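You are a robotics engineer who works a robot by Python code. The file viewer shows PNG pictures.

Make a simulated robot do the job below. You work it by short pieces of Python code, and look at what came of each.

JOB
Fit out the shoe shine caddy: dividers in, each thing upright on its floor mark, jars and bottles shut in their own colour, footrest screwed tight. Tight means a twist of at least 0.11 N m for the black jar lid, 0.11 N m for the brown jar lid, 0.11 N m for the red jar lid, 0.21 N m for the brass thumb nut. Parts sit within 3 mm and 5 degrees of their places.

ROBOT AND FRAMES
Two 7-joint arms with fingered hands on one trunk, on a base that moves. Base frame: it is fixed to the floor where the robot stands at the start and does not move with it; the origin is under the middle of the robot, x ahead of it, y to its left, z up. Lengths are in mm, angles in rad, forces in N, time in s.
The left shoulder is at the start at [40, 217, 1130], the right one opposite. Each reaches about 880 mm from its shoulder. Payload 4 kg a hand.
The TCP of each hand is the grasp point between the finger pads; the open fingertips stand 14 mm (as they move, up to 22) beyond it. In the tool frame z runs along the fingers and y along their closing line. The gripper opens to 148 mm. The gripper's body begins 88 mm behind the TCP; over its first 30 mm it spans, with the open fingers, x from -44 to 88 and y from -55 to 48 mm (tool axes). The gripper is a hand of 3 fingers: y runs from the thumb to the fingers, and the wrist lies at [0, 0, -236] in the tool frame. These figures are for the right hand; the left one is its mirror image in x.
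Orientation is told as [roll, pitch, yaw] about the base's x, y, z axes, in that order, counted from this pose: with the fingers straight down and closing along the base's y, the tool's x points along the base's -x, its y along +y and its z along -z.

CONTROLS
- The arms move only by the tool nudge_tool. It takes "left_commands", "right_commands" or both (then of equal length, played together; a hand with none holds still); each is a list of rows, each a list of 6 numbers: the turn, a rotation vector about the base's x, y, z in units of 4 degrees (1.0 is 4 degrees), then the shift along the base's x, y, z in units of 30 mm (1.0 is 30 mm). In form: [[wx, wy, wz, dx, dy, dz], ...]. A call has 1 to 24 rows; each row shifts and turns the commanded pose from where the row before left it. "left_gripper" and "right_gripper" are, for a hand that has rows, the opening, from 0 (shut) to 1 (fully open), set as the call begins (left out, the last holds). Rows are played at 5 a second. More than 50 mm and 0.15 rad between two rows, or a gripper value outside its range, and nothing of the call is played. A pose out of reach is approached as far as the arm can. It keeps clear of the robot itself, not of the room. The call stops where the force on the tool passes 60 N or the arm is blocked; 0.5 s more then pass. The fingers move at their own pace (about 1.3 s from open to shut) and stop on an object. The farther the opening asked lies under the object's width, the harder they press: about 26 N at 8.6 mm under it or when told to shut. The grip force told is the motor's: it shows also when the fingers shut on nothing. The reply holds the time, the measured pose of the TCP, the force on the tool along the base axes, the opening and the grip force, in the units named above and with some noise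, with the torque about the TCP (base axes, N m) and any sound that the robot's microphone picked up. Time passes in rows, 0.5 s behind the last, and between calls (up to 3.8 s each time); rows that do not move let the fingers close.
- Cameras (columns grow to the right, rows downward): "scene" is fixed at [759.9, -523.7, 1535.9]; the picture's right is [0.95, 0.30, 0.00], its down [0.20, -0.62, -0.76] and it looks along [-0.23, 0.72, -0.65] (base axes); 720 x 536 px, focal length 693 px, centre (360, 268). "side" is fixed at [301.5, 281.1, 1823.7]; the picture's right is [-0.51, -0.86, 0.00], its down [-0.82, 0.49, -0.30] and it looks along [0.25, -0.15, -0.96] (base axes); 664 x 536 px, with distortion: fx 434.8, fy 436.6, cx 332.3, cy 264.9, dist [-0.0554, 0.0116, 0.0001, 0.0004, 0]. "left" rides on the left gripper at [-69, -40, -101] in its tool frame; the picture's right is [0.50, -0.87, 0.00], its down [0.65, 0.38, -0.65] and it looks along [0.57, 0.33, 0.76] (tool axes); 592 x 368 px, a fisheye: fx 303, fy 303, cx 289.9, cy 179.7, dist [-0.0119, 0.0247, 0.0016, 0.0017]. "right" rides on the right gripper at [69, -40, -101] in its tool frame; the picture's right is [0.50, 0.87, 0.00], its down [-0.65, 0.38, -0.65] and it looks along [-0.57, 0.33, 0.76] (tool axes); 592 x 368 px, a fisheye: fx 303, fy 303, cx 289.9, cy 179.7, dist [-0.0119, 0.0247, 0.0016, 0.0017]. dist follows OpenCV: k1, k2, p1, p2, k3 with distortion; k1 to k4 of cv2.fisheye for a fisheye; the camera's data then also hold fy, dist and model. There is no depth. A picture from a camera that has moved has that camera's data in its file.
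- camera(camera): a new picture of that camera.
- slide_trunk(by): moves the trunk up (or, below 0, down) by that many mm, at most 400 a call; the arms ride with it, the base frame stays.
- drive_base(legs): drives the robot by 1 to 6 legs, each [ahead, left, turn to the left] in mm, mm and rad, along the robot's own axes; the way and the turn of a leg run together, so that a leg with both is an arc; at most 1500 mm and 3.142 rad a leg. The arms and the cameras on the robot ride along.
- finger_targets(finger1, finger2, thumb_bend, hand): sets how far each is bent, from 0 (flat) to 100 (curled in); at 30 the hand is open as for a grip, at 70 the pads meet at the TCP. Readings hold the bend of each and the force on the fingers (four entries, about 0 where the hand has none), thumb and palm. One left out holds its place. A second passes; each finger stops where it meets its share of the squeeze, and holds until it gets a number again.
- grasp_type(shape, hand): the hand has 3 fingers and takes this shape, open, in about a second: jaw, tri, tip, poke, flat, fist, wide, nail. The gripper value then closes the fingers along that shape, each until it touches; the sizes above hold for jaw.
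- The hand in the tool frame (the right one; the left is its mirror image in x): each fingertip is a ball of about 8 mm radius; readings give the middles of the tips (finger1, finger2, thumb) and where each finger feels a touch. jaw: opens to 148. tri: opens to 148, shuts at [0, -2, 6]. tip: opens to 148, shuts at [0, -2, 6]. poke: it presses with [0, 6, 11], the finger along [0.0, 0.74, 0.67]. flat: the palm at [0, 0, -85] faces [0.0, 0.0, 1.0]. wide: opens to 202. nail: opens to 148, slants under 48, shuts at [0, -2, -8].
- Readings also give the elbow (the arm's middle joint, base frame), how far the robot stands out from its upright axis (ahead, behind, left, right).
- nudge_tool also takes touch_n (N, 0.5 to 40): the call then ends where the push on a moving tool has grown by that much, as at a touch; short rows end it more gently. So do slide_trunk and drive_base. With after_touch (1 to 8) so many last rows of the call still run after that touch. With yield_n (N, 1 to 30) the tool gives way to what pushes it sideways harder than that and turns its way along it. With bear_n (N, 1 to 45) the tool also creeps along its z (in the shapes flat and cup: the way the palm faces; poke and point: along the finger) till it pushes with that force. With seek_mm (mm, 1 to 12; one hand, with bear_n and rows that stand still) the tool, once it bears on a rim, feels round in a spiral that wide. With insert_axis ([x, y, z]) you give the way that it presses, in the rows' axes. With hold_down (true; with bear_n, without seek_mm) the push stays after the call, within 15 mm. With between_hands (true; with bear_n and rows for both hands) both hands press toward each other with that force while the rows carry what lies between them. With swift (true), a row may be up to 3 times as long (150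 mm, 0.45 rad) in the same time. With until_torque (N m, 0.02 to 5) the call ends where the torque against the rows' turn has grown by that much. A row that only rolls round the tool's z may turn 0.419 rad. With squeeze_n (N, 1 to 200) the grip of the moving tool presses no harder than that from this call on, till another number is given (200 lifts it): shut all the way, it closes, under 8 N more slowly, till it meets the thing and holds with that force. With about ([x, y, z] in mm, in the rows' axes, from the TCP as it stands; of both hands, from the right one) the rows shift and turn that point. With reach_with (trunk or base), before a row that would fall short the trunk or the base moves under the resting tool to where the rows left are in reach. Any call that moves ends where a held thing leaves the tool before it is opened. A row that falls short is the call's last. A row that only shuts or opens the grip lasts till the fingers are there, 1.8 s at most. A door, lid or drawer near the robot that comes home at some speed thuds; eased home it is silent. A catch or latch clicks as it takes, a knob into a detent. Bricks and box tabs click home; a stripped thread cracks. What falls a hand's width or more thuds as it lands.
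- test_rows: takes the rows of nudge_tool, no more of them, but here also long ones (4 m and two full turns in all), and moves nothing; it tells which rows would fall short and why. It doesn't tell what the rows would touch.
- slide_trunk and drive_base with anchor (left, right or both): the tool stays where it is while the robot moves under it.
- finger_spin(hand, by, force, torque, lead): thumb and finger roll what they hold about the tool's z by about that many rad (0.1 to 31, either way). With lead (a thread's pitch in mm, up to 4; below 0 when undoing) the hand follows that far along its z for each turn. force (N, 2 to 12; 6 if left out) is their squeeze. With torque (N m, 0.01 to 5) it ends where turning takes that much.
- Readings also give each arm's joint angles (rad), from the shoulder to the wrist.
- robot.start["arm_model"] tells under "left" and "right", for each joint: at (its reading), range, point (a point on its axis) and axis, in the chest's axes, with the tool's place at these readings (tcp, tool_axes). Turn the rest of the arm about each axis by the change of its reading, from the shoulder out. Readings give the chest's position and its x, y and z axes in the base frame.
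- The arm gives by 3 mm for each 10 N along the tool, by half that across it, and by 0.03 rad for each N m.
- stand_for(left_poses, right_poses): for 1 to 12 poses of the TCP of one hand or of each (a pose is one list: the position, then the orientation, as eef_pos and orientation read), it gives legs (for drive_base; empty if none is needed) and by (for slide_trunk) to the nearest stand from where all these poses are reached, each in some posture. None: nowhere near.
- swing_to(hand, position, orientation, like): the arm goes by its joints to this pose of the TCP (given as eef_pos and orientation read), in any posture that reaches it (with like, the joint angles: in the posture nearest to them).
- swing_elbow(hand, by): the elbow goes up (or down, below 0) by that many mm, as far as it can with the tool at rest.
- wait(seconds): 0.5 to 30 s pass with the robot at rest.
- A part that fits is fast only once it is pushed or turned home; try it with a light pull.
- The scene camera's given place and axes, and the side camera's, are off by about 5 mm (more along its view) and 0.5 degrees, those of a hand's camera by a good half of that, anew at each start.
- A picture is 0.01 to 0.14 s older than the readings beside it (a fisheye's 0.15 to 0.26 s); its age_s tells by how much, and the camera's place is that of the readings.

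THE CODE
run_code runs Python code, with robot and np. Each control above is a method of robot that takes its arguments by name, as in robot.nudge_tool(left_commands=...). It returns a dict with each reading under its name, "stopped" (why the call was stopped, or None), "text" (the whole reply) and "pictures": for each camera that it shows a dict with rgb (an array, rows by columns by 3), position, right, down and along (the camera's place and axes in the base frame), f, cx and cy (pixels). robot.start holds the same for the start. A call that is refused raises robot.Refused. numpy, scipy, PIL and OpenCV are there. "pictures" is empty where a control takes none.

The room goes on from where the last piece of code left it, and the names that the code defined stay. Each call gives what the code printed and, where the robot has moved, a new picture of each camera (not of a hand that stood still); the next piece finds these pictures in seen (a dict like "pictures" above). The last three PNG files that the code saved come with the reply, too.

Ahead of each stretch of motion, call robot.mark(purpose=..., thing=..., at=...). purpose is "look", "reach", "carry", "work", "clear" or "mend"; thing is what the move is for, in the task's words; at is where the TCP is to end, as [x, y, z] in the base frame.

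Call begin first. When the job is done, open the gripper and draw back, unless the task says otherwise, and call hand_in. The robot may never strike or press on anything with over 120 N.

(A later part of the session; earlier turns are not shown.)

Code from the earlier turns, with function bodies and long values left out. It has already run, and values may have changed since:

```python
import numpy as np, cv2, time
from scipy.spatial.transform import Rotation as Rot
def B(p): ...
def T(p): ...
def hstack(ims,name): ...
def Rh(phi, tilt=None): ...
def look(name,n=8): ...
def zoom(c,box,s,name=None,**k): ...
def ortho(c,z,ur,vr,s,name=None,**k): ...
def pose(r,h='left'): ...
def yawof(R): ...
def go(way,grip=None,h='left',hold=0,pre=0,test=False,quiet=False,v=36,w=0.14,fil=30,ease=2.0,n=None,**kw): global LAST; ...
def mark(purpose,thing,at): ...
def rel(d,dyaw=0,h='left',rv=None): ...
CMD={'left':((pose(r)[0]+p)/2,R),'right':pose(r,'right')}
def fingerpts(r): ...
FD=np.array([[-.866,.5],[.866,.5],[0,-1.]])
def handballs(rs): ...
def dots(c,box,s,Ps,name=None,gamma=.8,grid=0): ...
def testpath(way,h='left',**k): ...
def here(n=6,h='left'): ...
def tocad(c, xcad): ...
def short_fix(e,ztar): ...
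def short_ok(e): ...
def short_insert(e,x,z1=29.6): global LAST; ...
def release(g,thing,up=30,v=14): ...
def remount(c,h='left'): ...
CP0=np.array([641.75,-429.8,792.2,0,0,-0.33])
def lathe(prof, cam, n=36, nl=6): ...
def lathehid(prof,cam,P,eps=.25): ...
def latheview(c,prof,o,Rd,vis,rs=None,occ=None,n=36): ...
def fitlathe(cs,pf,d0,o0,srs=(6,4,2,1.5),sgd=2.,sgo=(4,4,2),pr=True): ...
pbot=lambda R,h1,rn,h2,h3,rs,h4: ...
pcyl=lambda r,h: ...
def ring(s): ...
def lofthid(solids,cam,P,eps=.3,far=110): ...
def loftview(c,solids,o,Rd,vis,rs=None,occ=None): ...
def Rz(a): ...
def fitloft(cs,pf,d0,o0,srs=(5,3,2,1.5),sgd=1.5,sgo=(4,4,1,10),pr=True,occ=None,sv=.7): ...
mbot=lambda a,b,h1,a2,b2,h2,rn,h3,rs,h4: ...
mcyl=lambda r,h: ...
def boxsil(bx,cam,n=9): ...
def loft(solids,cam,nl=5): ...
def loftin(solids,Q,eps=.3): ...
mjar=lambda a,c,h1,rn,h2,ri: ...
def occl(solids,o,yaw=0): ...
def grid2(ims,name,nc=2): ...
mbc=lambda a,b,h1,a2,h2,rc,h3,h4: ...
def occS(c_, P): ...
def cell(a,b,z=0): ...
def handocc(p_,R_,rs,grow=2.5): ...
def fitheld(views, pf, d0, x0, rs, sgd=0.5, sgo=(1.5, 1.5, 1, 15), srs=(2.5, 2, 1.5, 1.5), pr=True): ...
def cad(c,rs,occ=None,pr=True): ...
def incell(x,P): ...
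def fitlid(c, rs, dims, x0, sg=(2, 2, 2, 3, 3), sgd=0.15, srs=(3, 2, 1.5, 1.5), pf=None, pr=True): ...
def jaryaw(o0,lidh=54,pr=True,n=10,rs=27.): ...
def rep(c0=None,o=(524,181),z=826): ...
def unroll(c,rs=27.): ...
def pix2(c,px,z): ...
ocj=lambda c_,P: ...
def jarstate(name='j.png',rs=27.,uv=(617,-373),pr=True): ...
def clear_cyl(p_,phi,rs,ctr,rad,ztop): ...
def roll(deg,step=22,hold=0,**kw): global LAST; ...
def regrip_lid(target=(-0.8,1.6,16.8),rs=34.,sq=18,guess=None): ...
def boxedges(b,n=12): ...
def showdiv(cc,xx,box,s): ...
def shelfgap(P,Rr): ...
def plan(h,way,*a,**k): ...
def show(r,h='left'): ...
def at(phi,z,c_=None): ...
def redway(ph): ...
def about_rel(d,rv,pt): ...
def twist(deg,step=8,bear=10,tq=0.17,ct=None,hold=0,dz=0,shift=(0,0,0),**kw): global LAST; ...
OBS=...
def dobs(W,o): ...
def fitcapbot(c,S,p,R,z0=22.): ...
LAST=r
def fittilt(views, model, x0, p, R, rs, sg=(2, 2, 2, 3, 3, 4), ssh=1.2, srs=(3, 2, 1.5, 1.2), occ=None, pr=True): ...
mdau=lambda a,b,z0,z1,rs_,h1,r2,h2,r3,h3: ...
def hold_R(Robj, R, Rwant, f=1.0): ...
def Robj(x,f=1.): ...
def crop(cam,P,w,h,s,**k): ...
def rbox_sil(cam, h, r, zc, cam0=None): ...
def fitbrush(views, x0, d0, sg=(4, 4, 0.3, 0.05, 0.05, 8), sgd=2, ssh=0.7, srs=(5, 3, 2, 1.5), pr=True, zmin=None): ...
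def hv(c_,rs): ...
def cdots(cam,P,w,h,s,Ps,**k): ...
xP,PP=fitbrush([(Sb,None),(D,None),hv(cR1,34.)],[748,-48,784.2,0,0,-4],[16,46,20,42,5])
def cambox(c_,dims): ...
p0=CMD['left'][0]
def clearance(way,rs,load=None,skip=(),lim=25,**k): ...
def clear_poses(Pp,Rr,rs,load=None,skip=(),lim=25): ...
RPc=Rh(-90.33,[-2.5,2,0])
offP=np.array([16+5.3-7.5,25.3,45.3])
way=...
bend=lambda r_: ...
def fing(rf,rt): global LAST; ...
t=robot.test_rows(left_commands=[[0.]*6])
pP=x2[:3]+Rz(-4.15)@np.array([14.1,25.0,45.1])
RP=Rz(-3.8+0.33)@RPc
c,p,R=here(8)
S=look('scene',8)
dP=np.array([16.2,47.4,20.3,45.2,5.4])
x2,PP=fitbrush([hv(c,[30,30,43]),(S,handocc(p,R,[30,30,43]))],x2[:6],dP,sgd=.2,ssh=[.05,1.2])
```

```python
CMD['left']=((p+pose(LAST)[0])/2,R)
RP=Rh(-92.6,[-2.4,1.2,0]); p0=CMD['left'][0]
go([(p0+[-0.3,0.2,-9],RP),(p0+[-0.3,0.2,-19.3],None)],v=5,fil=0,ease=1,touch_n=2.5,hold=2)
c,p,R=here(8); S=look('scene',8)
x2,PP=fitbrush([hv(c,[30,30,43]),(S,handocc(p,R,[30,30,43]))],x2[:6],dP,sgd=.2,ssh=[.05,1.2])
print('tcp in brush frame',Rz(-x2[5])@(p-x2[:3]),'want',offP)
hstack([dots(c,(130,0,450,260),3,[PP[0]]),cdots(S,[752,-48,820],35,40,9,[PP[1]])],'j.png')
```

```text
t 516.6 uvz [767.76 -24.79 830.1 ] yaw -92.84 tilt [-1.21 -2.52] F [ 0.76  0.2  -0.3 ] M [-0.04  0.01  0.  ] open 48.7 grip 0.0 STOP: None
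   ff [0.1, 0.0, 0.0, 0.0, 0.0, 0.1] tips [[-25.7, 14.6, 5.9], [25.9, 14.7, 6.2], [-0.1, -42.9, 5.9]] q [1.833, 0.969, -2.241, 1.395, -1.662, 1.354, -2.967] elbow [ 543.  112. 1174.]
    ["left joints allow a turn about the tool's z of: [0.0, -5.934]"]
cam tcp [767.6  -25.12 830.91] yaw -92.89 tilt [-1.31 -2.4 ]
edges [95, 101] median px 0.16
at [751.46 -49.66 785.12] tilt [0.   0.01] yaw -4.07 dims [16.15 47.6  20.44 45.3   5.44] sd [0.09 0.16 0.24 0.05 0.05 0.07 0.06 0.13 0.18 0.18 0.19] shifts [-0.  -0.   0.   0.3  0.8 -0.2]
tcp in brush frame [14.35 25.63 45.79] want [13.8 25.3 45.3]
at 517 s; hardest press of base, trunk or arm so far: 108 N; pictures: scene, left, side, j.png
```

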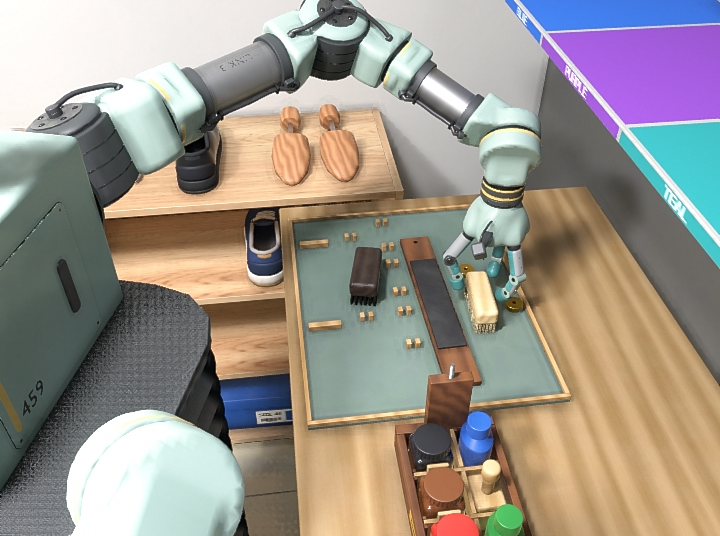

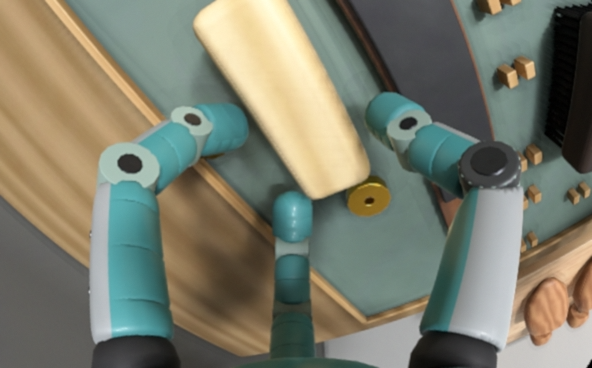

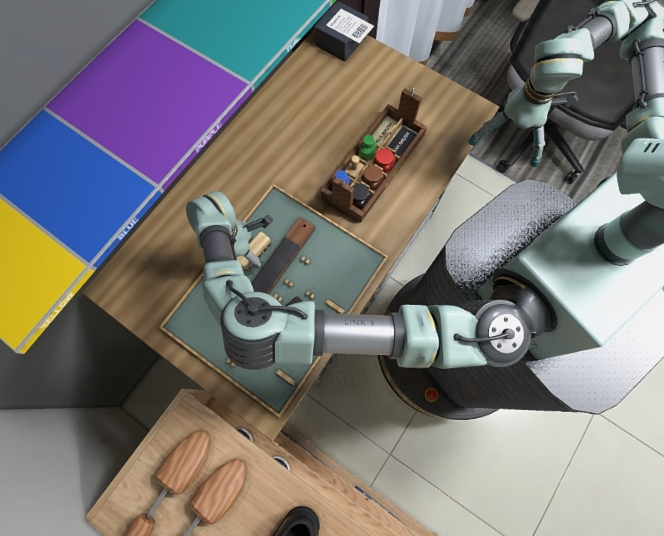

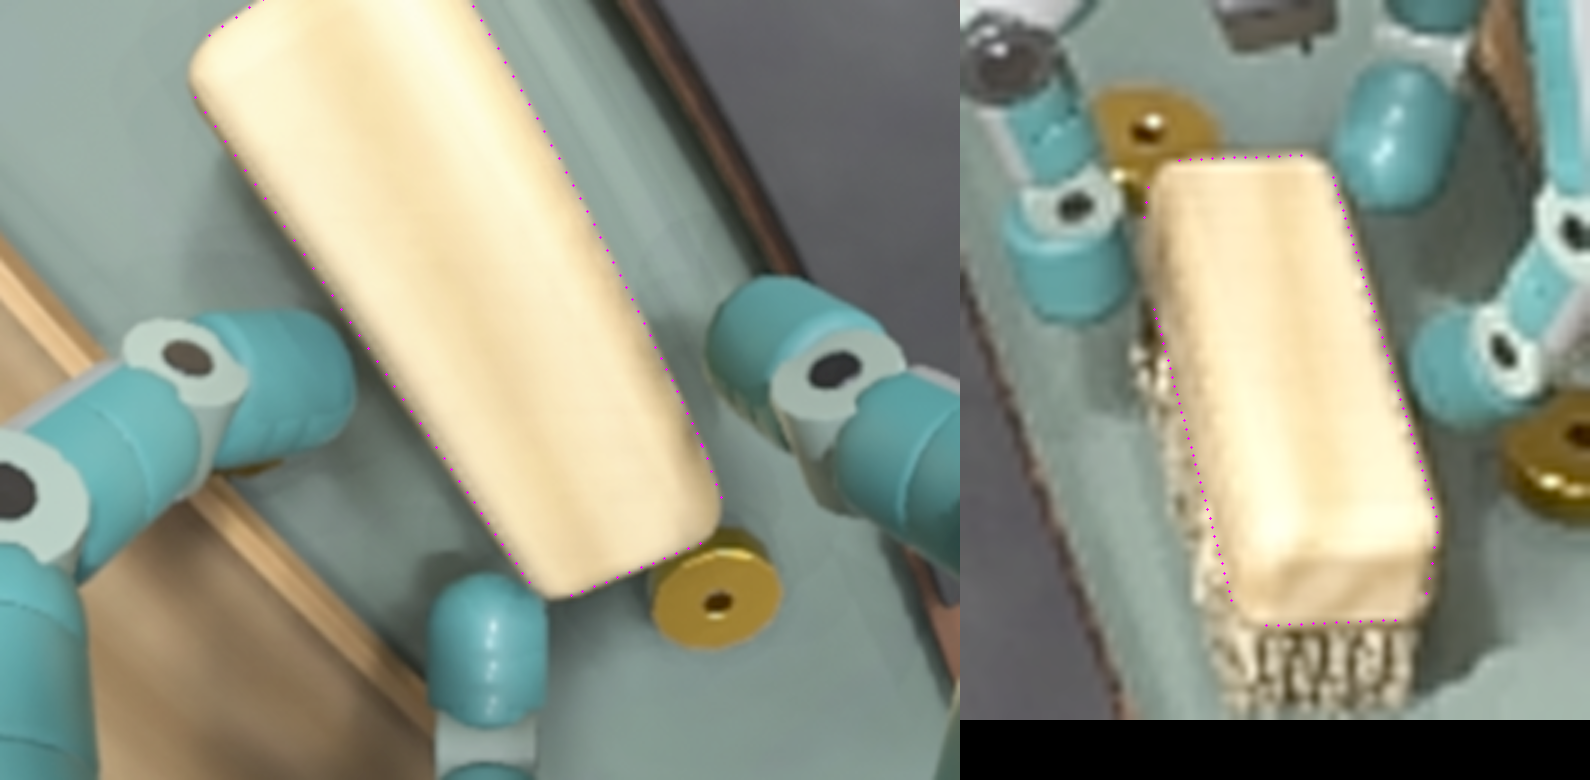

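```python
r=fing(12,24)
c,p,R=here(8); S=look('scene',8)
rs=np.linalg.norm(np.array(LAST['left_fingertips'])[:,:2],axis=1); print(rs)
x2,PP=fitbrush([hv(c,rs),(S,handocc(p,R,rs))],x2[:6],dP,sgd=.1,ssh=[.05,1.2],sg=(4,4,2,3,3,8))
print('tcp in brush frame',Rz(-x2[5])@(p-x2[:3]),'want',offP)
hstack([dots(c,(130,0,450,260),3,[PP[0]]),cdots(S,[752,-48,820],35,40,9,[PP[1]])],'j.png')
```

```text
t 517.7 uvz [766.7 -25.4 832. ] yaw -92.84 tilt [-1.33 -2.51] F [-1.8  0.4  3.9] M [ 0.01  0.06 -0.01] open 33.4 grip 13.8 STOP: None
   ff [6.3, 6.3, 0.0, 0.0, 14.7, 0.1] tips [[-19.9, 14.7, 9.4], [19.8, 15.5, 9.0], [-0.3, -29.2, 7.7]] q [1.833, 0.965, -2.241, 1.393, -1.662, 1.358, -2.969] elbow [ 543.  115. 1175.]
    ['left_touch: [[-19.2, 9.4, 9.2], [19.5, 9.9, 9.6], [-0.1, -23.9, 7.7]]']
   bend [60.0, 59.0, 60.0]
cam tcp [766.74 -26.04 831.41] yaw -92.88 tilt [-1.3  -2.41]
[24.74 25.15 29.2 ]
edges [63, 89] median px 0.38
at [748.52 -50.61 787.44] tilt [-0.11  6.95] yaw -3.98 dims [16.57 47.33 20.23 45.27  5.29] sd [0.63 0.24 0.39 0.41 1.04 0.25 0.09 0.1  0.1  0.1  0.1 ] shifts [-0.   0.   0.   2.3 -0.9  0.8]
tcp in brush frame [16.47 25.78 43.97] want [13.8 25.3 45.3]
at 518 s; hardest press of base, trunk or arm so far: 108 N; pictures: scene, left, side, j.png
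```

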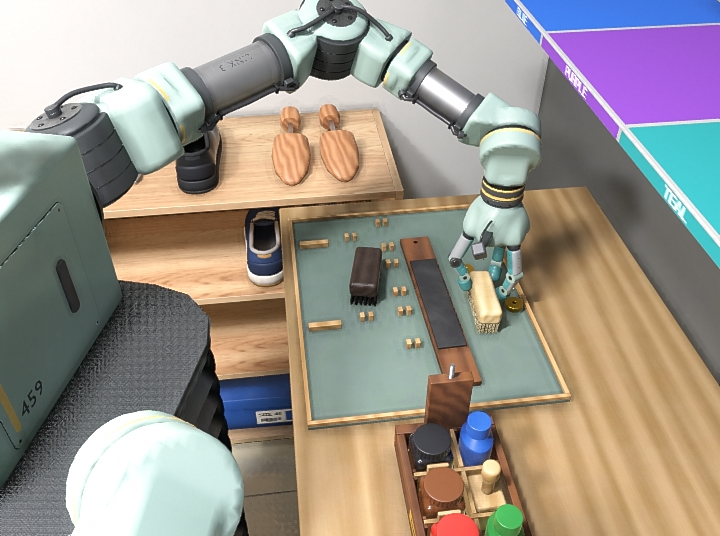

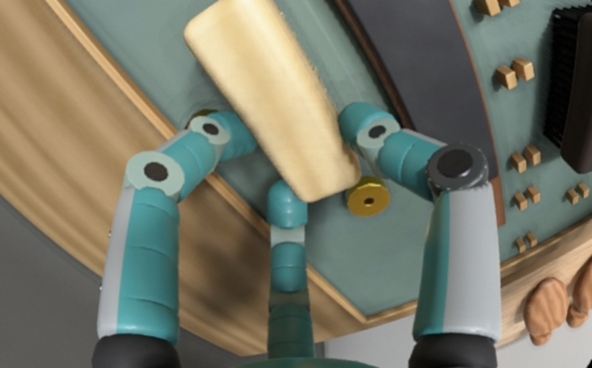

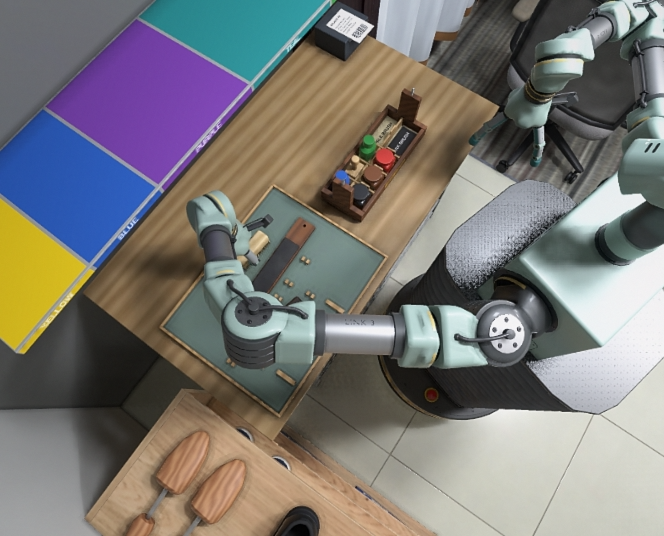

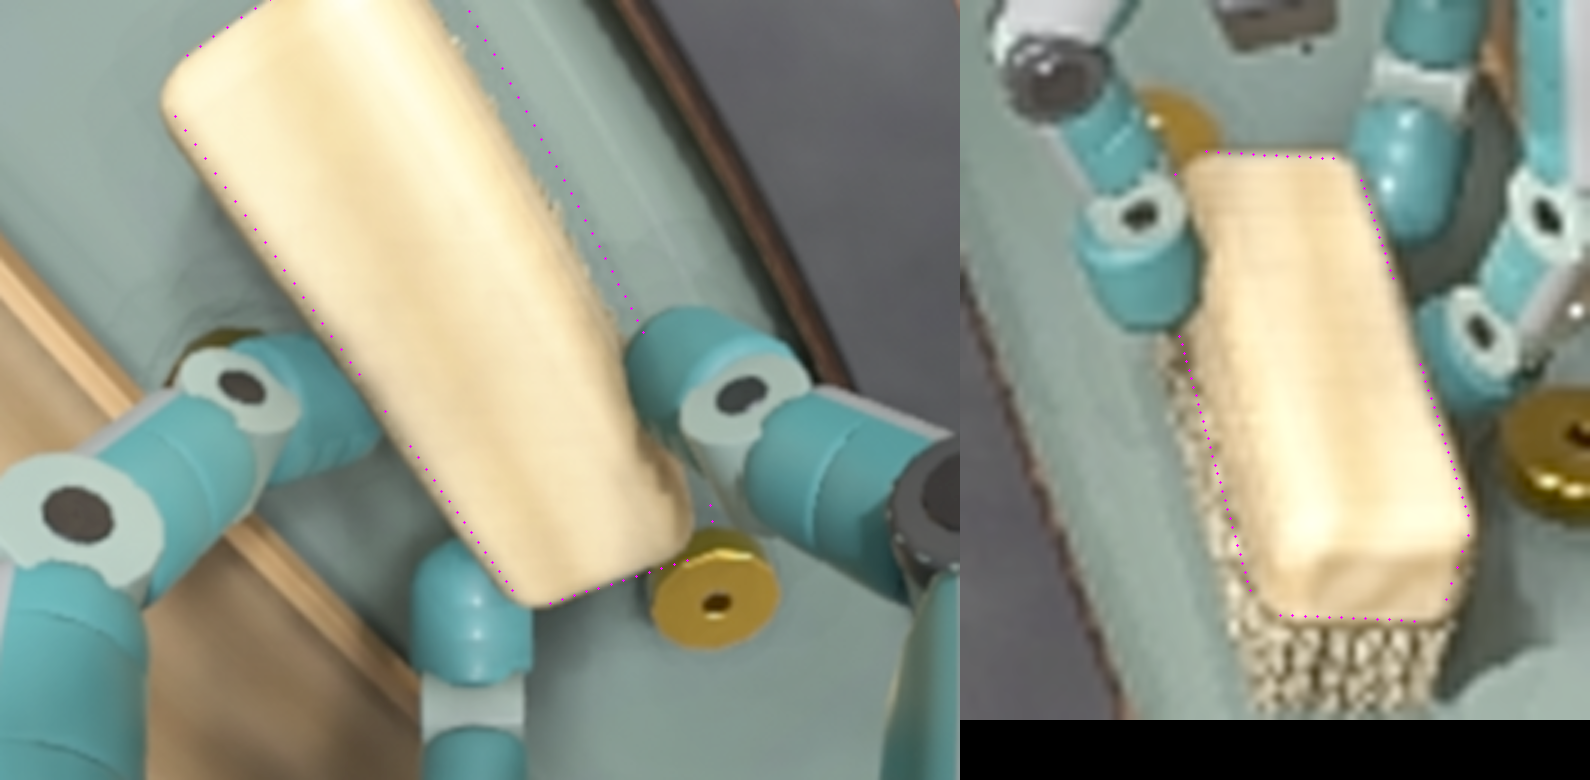

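```python
def handballs3(tips):
    out=[]
    for dr,tp in zip(FD,np.array(tips,float)):
        r_=np.linalg.norm(tp[:2]); q=fingerpts(r_); pts=[np.r_[dr*q[0][0],q[0][1]]]
        for i,wt in ((1,.45),(2,.8),(3,1)):
            pts.append(np.r_[dr*q[i][0],q[i][1]]+wt*(tp-np.r_[dr*q[3][0],q[3][1]]))
        for i,rad in enumerate((10.5,9.5,9)):
            for t in np.linspace(0,1,(10,7,5)[i]): out.append(np.r_[pts[i]*(1-t)+pts[i+1]*t,rad])
    return np.array(out)
_hb0=handballs if '_hb0' not in globals() else _hb0
def handballs(rs): return handballs3(rs) if np.ndim(rs)==2 else _hb0(rs)
tips=np.array(LAST['left_fingertips'])
for x0 in ([758,-50,784.6,0,0,-3],[755,-50,785.5,0,4,-3]):
    x3,PP=fitbrush([hv(c,tips),(S,handocc(p,R,tips))],x0,dP,sgd=.05,ssh=[.05,.8],sg=(4,4,2,3,3,8),srs=(3,2,1.5),zmin=30)
print('tcp in brush frame',Rz(-x3[5])@(p-x3[:3]))
hstack([dots(c,(130,0,450,260),3,[PP[0]]),cdots(S,[755,-48,815],35,40,9,[PP[1]])],'j.png')
```

```text
edges [35, 53] median px 0.16
at [754.93 -51.41 786.68] tilt [-1.02  2.49] yaw -2.97 dims [16.21 47.4  20.3  45.2   5.4 ] sd [0.47 0.46 0.52 0.76 0.79 0.33 0.05 0.05 0.05 0.05 0.05] shifts [ 0.  -0.  -0.  -0.7  0.9  0.6]
edges [34, 53] median px 0.15
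at [754.59 -51.42 786.77] tilt [-1.01  2.79] yaw -2.89 dims [16.24 47.39 20.3  45.2   5.4 ] sd [0.5  0.45 0.51 0.75 0.82 0.33 0.05 0.05 0.05 0.05 0.05] shifts [ 0.  -0.  -0.  -0.7  0.8  0.6]
tcp in brush frame [10.86 25.96 44.64]
at 518 s; hardest press of base, trunk or arm so far: 108 N; pictures: j.png
```

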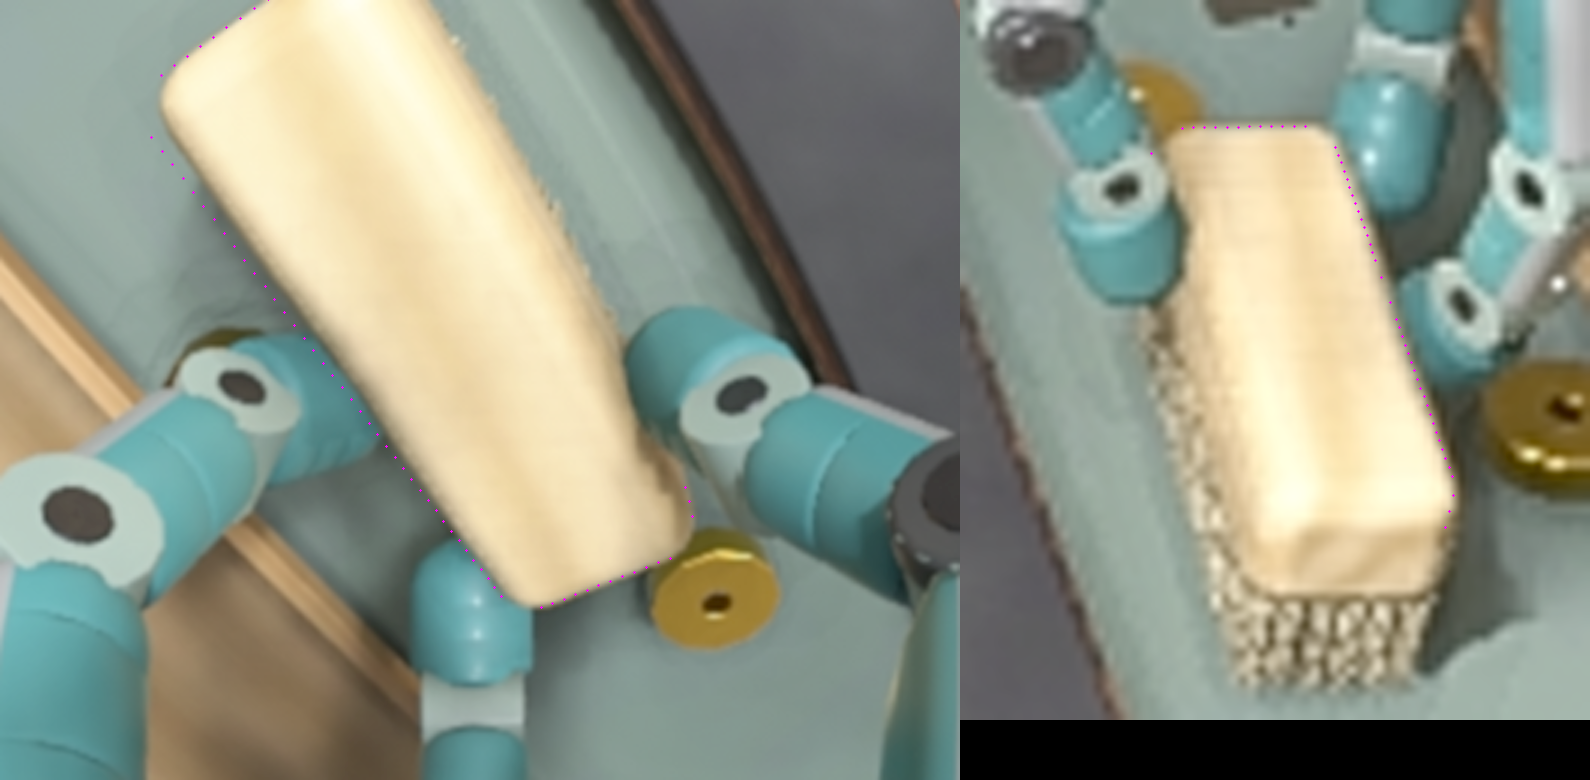

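```python
CMD['left']=((p+pose(LAST)[0])/2,R)
mark('carry','pale brush',cell(38,-66,45))
go([rel([-3,-6,14],2.0)],v=7,ease=1,hold=3)
c,p,R=here(10); S=look('scene',10); D=look('side',10); tips=np.array(LAST['left_fingertips'])
hstack([zoom(c,(130,0,450,260),3,grid=0),crop(S,[755,-54,822],35,40,9,grid=0)],'j.png')
for tl in (0,4,8):
    x3,PP=fitbrush([hv(c,tips),(S,handocc(p,R,tips))],np.r_[p+[-8-tl*.7,-25,-44.5],0,tl,-1],dP,sgd=.05,ssh=[.05,.8],sg=(4,4,2,3,5,8),srs=(5,3,2,1.5))
hstack([dots(c,(130,0,450,260),3,[PP[0]]),cdots(S,[755,-54,822],35,40,9,[PP[1]])],'k.png')
```

```text
t 519.2 uvz [766.11 -31.86 845.  ] yaw -90.72 tilt [-1.29 -2.5 ] F [ 0.24 -0.66 -0.2 ] M [0.   0.01 0.01] open 33.5 grip 14.7 STOP: None
   ff [7.2, 7.1, 0.1, 0.1, 14.2, 0.1] tips [[-19.7, 16.0, 10.4], [20.4, 17.7, 10.0], [0.2, -27.9, 6.2]] q [1.862, 0.967, -2.241, 1.415, -1.669, 1.386, -2.92] elbow [ 543.  113. 1182.]
    ["left joints allow a turn about the tool's z of: [0.0, -5.934]", 'left_touch: [[-19.8, 11.0, 10.2], [20.0, 12.2, 10.1], [-0.4, -22.9, 7.4]]']
cam tcp [765.97 -29.7  842.95] yaw -90.59 tilt [-1.34 -2.52]
edges [82, 81] median px 0.26
at [759.17 -53.85 795.52] tilt [ 1.77 -1.75] yaw -1.1 dims [16.13 47.41 20.31 45.19  5.41] sd [0.39 0.23 0.26 0.37 0.75 0.14 0.05 0.05 0.05 0.05 0.05] shifts [ 0.  -0.  -0.  -0.3  0.7  0.5]
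edges [84, 83] median px 0.24
at [754.24 -54.44 797.02] tilt [0.71 5.33] yaw -1.69 dims [16.17 47.41 20.3  45.2   5.41] sd [0.44 0.18 0.21 0.29 0.8  0.17 0.04 0.05 0.05 0.05 0.05] shifts [-0. -0. -0. -0.  0.  0.]
edges [85, 83] median px 0.26
at [754.16 -54.46 797.05] tilt [0.68 5.45] yaw -1.71 dims [16.17 47.41 20.3  45.2   5.41] sd [0.44 0.17 0.21 0.28 0.8  0.17 0.04 0.05 0.05 0.05 0.05] shifts [ 0.  -0.  -0.  -0.1  0.1  0. ]
at 519 s; hardest press of base, trunk or arm so far: 108 N; pictures: scene, left, side, j.png, k.png
```

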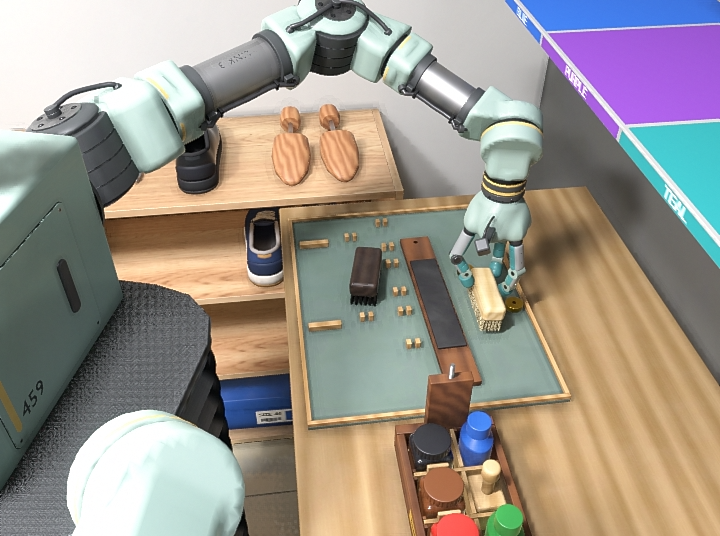

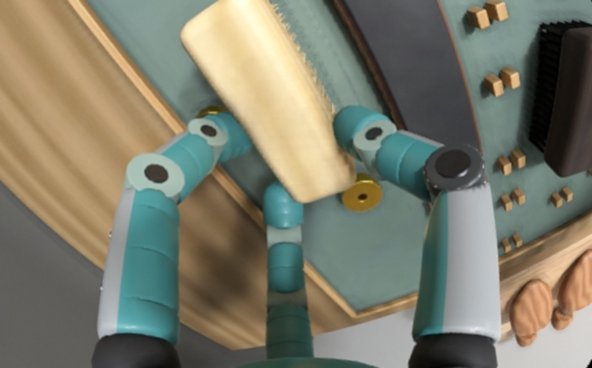

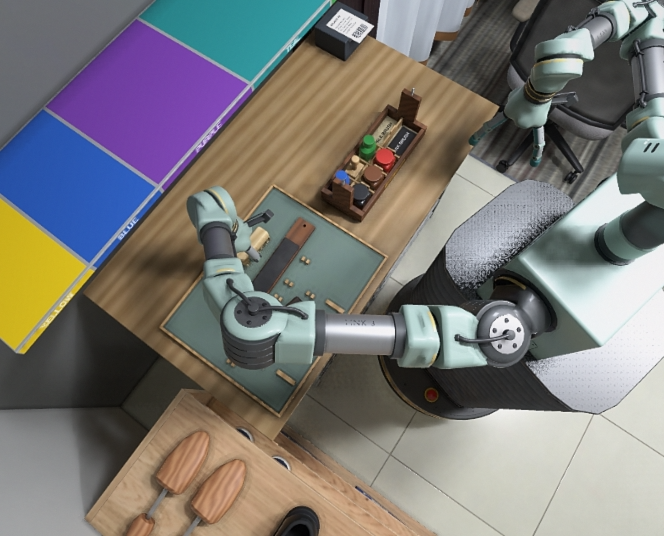

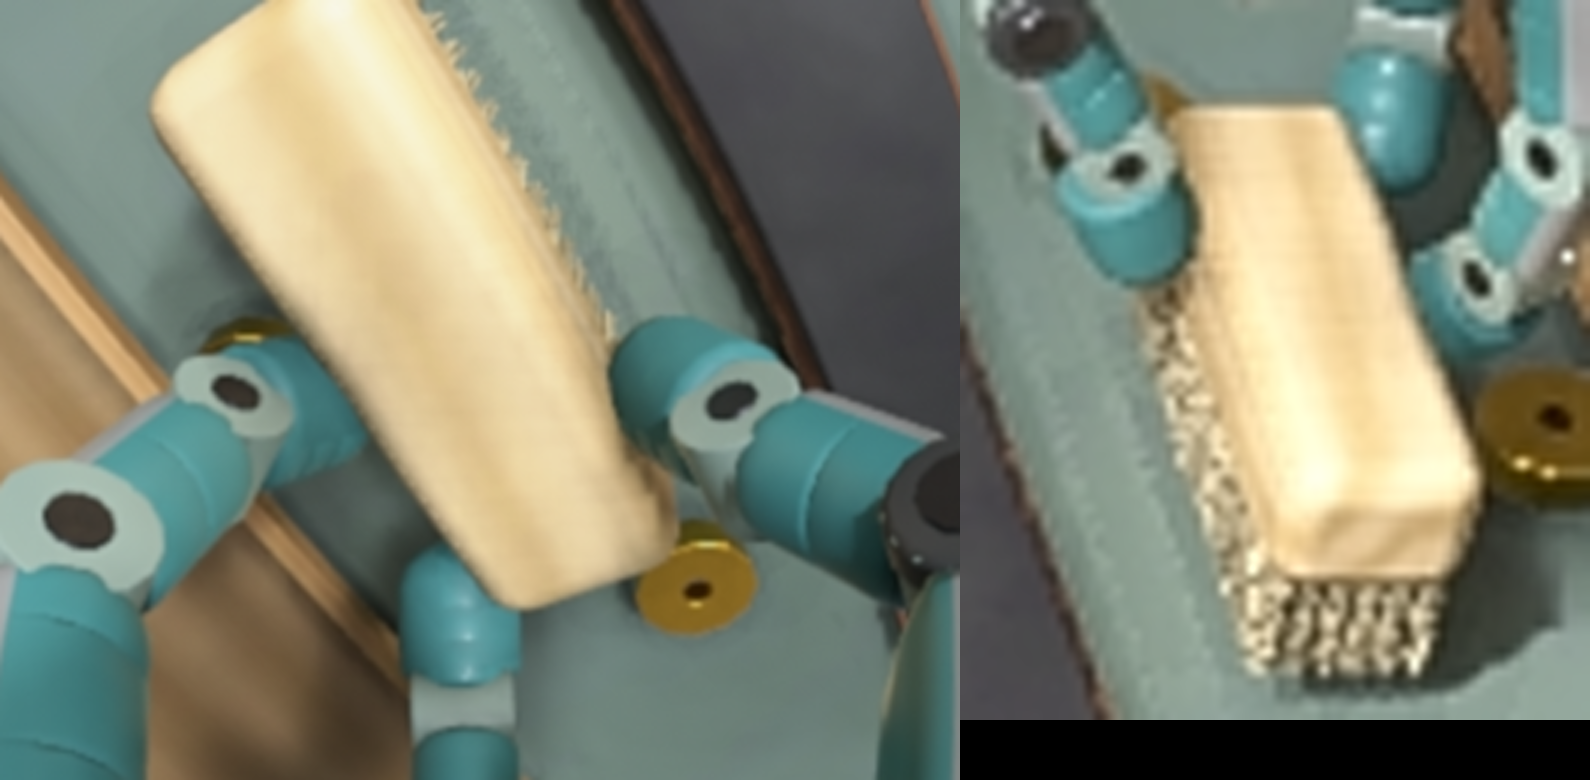

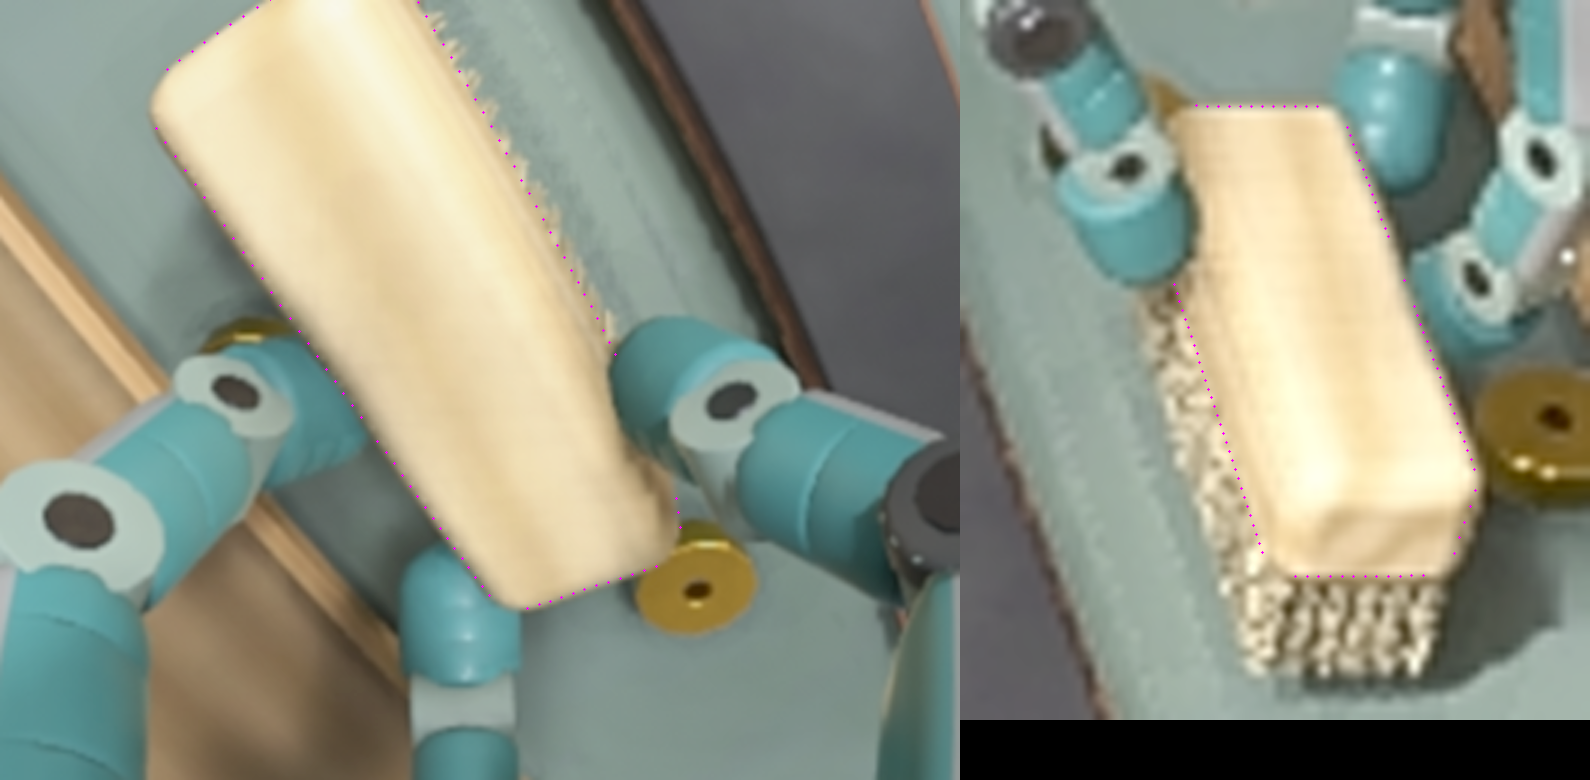

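```python
def inhand(x,p,R): Ro=Robj(x); return R.T@(x[:3]-p),R.T@Ro
def handfor(oh,Rho,o,Ro): Rw=Ro@Rho.T; return o-Rw@oh,Rw
oh,Rho=inhand(x3,p,R)
print('tips in brush frame',[(Rho.T@(t-oh)).round(1) for t in tips])
pc,Rc=handfor(oh,Rho,cell(30.6,-91.35,0.3),Rz(-0.33)); print(pc,incell(CP0,pc),yawof(Rc),np.degrees(Rc[:2,2]))
clear_poses([pc],[Rc],tips,lim=15)
W=pc+np.array([[-69,-40,-101.]])@Rc.T; print('camera in caddy',incell(CP0,W[0]))
```

```text
tips in brush frame [array([23.7,  5.6, 38.4]), array([24.7, 45.7, 36.7]), array([-20.7,  24.9,  38.3])]
[ 678.62 -495.84  839.02] [ 37.25 -65.83  46.82] -89.482786335952 [ 4.18 -3.1 ]
shelf 177 {'studR': (9.5, [679.0, -496.0, 839.0]), 'green': (11.0, [679.0, -496.0, 839.0]), 'greenb': (1.4, [679.0, -496.0, 839.0]), 'tabL': (3.3, [679.0, -496.0, 839.0]), 'divL': (0.4, [679.0, -496.0, 839.0]), 'wallF': (-1.4, [679.0, -496.0, 839.0])}
camera in caddy [  -9.02 -130.04  148.29]
at 519 s; hardest press of base, trunk or arm so far: 108 N; pictures: none, as the robot has not moved
```

```python
CMD['left']=((p+pose(LAST)[0])/2,R); OBS.pop('pale')
def boxballs(oh,Rho,d): return np.array([np.r_[oh+Rho@np.array([x_,y_,z_]),6] for x_ in (-d[0]+5,d[0]-5) for y_ in np.linspace(-d[1]+5,d[1]-5,9) for z_ in (6,22,39)])
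ph=pc+[0.7,0,36]
way=[([745,-60,870],Rh(-89.5,[-2.5,-1,0])),([722,-130,925],Rc),([722,-260,948],None),([712,-400,945],None),([ph[0],ph[1],935],None),(ph,None)]
clearance(way,tips,load=boxballs(oh,Rho,dP),fil=14,lim=20); testpath(way)
go(way,fil=14,v=36,hold=5)
c,p,R=here(10); D=look('side',10); tips=np.array(LAST['left_fingertips'])
def pred(p,R): 
    Ro=R@Rho; yw=np.degrees(np.arctan2(Ro[1,0],Ro[0,0])); rv=Rot.from_matrix(Ro@Rz(-yw)).as_rotvec(degrees=True); return np.r_[p+R@oh,rv[:2],yw]
def brushocc(x0,d): return occl([{'box':(d[0]+1.5,d[1]+1.5,0,46,2)}],x0[:3],x0[5])
x0=pred(p,R); x,Pc=cad(c,32.,brushocc(x0,dP))
x3,PP=fitbrush([hv(c,tips),(D,handocc(p,R,tips))],x0,dP,sgd=.05,ssh=[.05,1.],sg=(2,2,1,1,1.5,2),srs=(3,2,1.5))
print('pred',incell(x,x0),x0[3:],'fit',incell(x,x3),x3[3:6]-x[3:6])
hstack([dots(c,(110,0,470,270),3,[PP[0],Pc]),cdots(D,x0[:3]+[0,0,30],35,40,9,[PP[1]])],'k.png')
```

```text
shelf 93 {'postR': (6.1, [679.0, -496.0, 917.0]), 'studR': (18.4, [679.0, -496.0, 917.0]), 'green': (19.0, [679.0, -496.0, 875.0]), 'greenb': (14.6, [679.0, -496.0, 877.0]), 'tabL': (6.1, [679.0, -496.0, 875.0]), 'divL': (11.7, [679.0, -496.0, 875.0]), 'wallF': (10.5, [679.0, -496.0, 875.0])}
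5 every row is in reach
t 524.6 uvz [ 677.87 -496.28  876.2 ] yaw -90.03 tilt [ 4.41 -3.03] F [ 0.05 -0.36 -0.4 ] M [ 0.    0.01 -0.03] open 32.8 grip 13.8 STOP: None
   ff [7.0, 6.9, 0.1, 0.0, 13.9, 0.1] tips [[-18.4, 17.5, 10.7], [20.4, 17.7, 10.0], [-0.6, -27.0, 7.2]] q [1.751, 0.024, -1.977, 1.216, -1.73, 1.421, -2.112] elbow [ 584. -223. 1188.]
    ["left joints allow a turn about the tool's z of: [0.873, -5.236]", 'left_touch: [[-19.5, 11.5, 10.2], [19.8, 12.7, 10.5], [-0.2, -22.7, 7.3]]']
cam tcp [ 677.09 -494.72  875.34] yaw -89.86 tilt [ 4.24 -3.07]
edges [134] median px 0.16
caddy [ 641.61 -428.7   792.21   -0.15   -0.11   -0.47] sd [0.07 0.13 0.16 0.1  0.15 0.05]
edges [88, 43] median px 0.27
at [ 670.24 -519.33  828.37] tilt [1.45 1.04] yaw -0.58 dims [16.15 47.44 20.3  45.2   5.4 ] sd [0.41 0.26 0.28 0.46 0.83 0.25 0.04 0.05 0.05 0.05 0.05] shifts [-0.  -0.   0.   1.9  2.5 -0.9]
pred [ 29.4  -91.26  36.29] [ 0.06 -0.08 -0.7 ] fit [ 29.44 -90.48  35.88] [ 1.6   1.15 -0.1 ]
at 525 s; hardest press of base, trunk or arm so far: 108 N; pictures: scene, left, side, k.png
```

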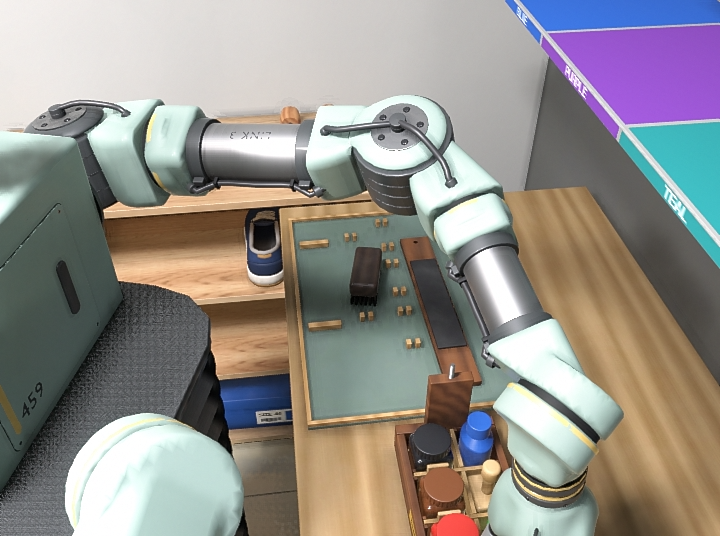

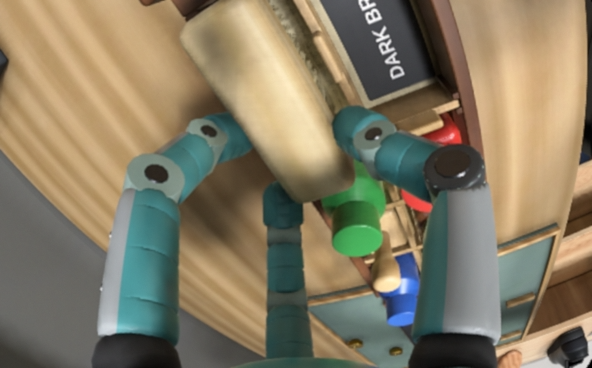

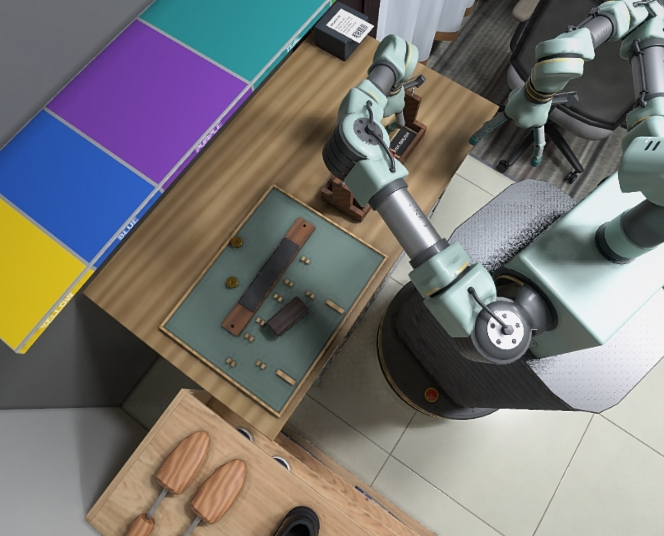

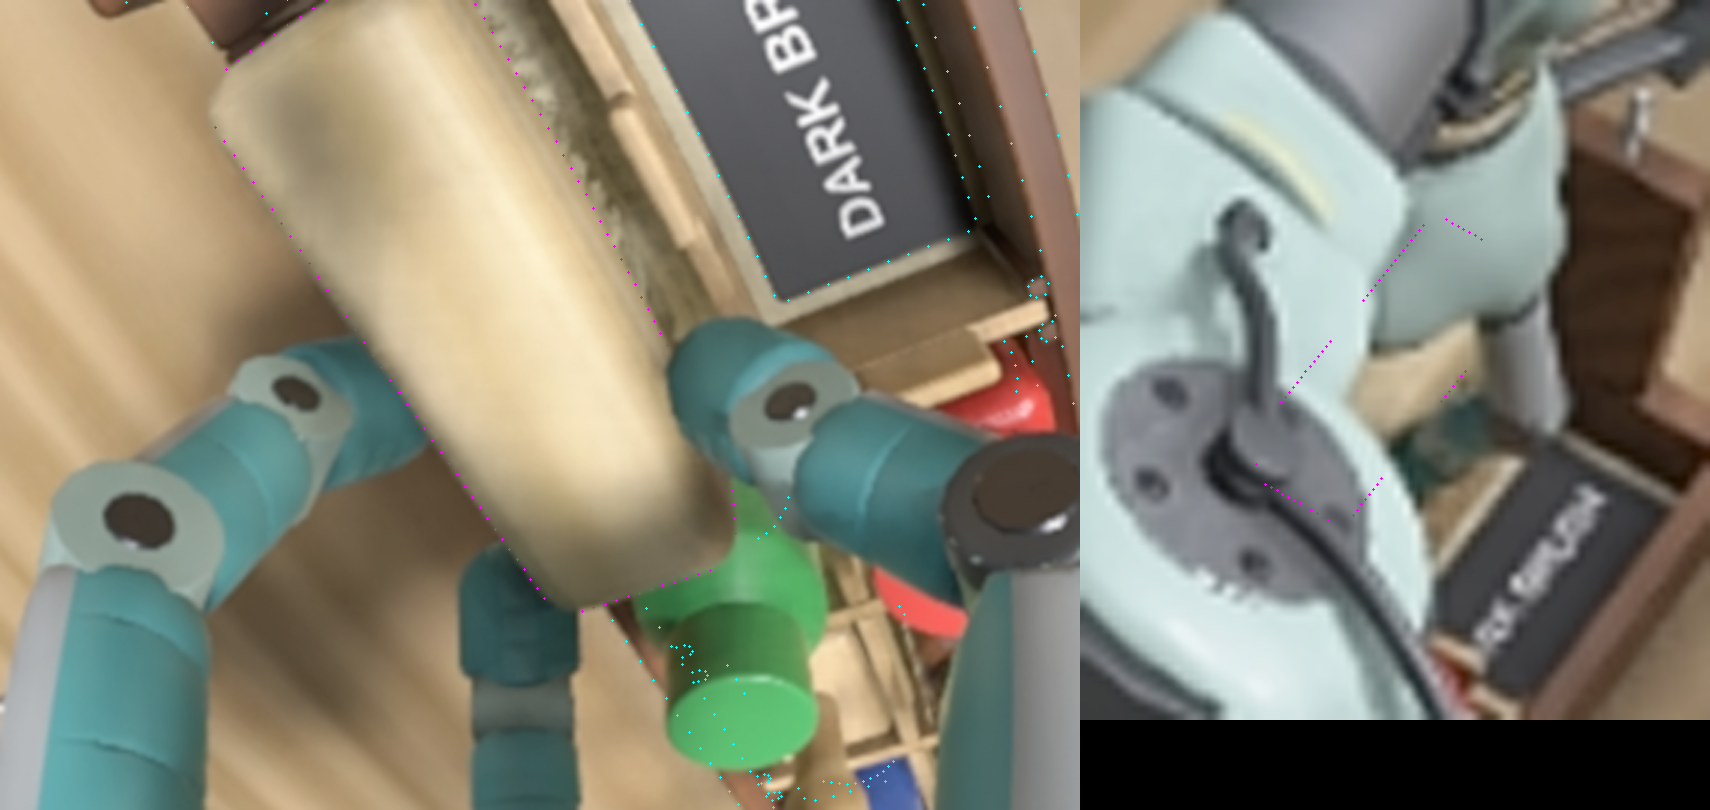

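```python
CMD['left']=((p+pose(LAST)[0])/2,R); oh,Rho=inhand(x3,p,R)
a_=about_rel([0.8,-0.2,-5],[-0.5,-0.6,0],oh)
go([a_,(a_[0]+[0,0,-22],None)],v=6,fil=1,ease=1,touch_n=2.5,quiet=True)
if not LAST['stopped']: go([rel([0,0,-11])],v=1.8,ease=0,touch_n=2)
def brushstate(d,rs_=32.,name='k.png'):
    c,p,R=here(10); tips=np.array(LAST['left_fingertips'])
    x0=pred(p,R); x,Pc=cad(c,rs_,brushocc(x0,d))
    x3,PP=fitbrush([hv(c,tips)],x0,d,sgd=.05,ssh=[.05],sg=(2,2,1,1,1.5,2),srs=(3,2,1.5),zmin=30)
    top=x3[:3]+Robj(x3)@[0,0,40]
    print('pred',incell(x,x0),x0[3:],'fit',incell(x,x3),x3[3:6]-x[3:6],'top',incell(x,top),'tcp',incell(x,p))
    hstack([dots(c,(110,0,470,270),3,[PP[0],Pc]),ortho(c,x[2]+29.3,(570,715),(-590,-445),5.5,gamma=.7)],name)
    return c,p,R,x,x3
c,p,R,x,x3=brushstate(dP)
```

```text
t 526.6 uvz [ 678.32 -496.27  851.  ] yaw -89.86 tilt [ 4.76 -3.53] F [ 0.53  0.19 -0.4 ] M [ 0.01 -0.04  0.04] open 32.8 grip 13.7 STOP: stopped in row 6 (left hand): the force on the tool changed by as much as was asked; the commanded pose now lies on the row's line, as far along as the tool got
   ff [7.1, 6.7, 0.1, 0.1, 13.9, 0.1] tips [[-19.2, 16.9, 9.4], [20.4, 17.7, 10.0], [-0.6, -27.0, 7.2]] q [1.71, 0.026, -1.99, 1.223, -1.758, 1.374, -2.075] elbow [ 588. -222. 1169.]
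    ["left joints allow a turn about the tool's z of: [0.873, -5.411]", 'left_touch: [[-18.9, 10.5, 10.2], [19.8, 12.2, 9.9], [-0.6, -22.3, 7.5]]']
cam tcp [ 677.68 -495.27  851.75] yaw -90.02 tilt [ 4.81 -3.42]
edges [119] median px 0.15
caddy [ 641.69 -431.14  793.05   -0.12   -0.15   -0.6 ] sd [0.07 0.09 0.11 0.08 0.09 0.05]
edges [61] median px 0.15
at [ 671.83 -520.11  805.25] tilt [ 1.34 -0.41] yaw -0.55 dims [16.18 47.41 20.3  45.2   5.4 ] sd [0.51 0.41 0.41 0.75 0.88 0.42 0.05 0.05 0.05 0.05 0.05] shifts [0. 0. 0.]
pred [ 30.52 -88.71  11.54] [ 1.12  0.45 -0.7 ] fit [ 31.1  -88.68  11.92] [ 1.46 -0.26  0.05] top [ 30.93 -89.7   51.91] tcp [ 36.81 -63.88  58.46]
at 527 s; hardest press of base, trunk or arm so far: 108 N; pictures: scene, left, side, k.png
```

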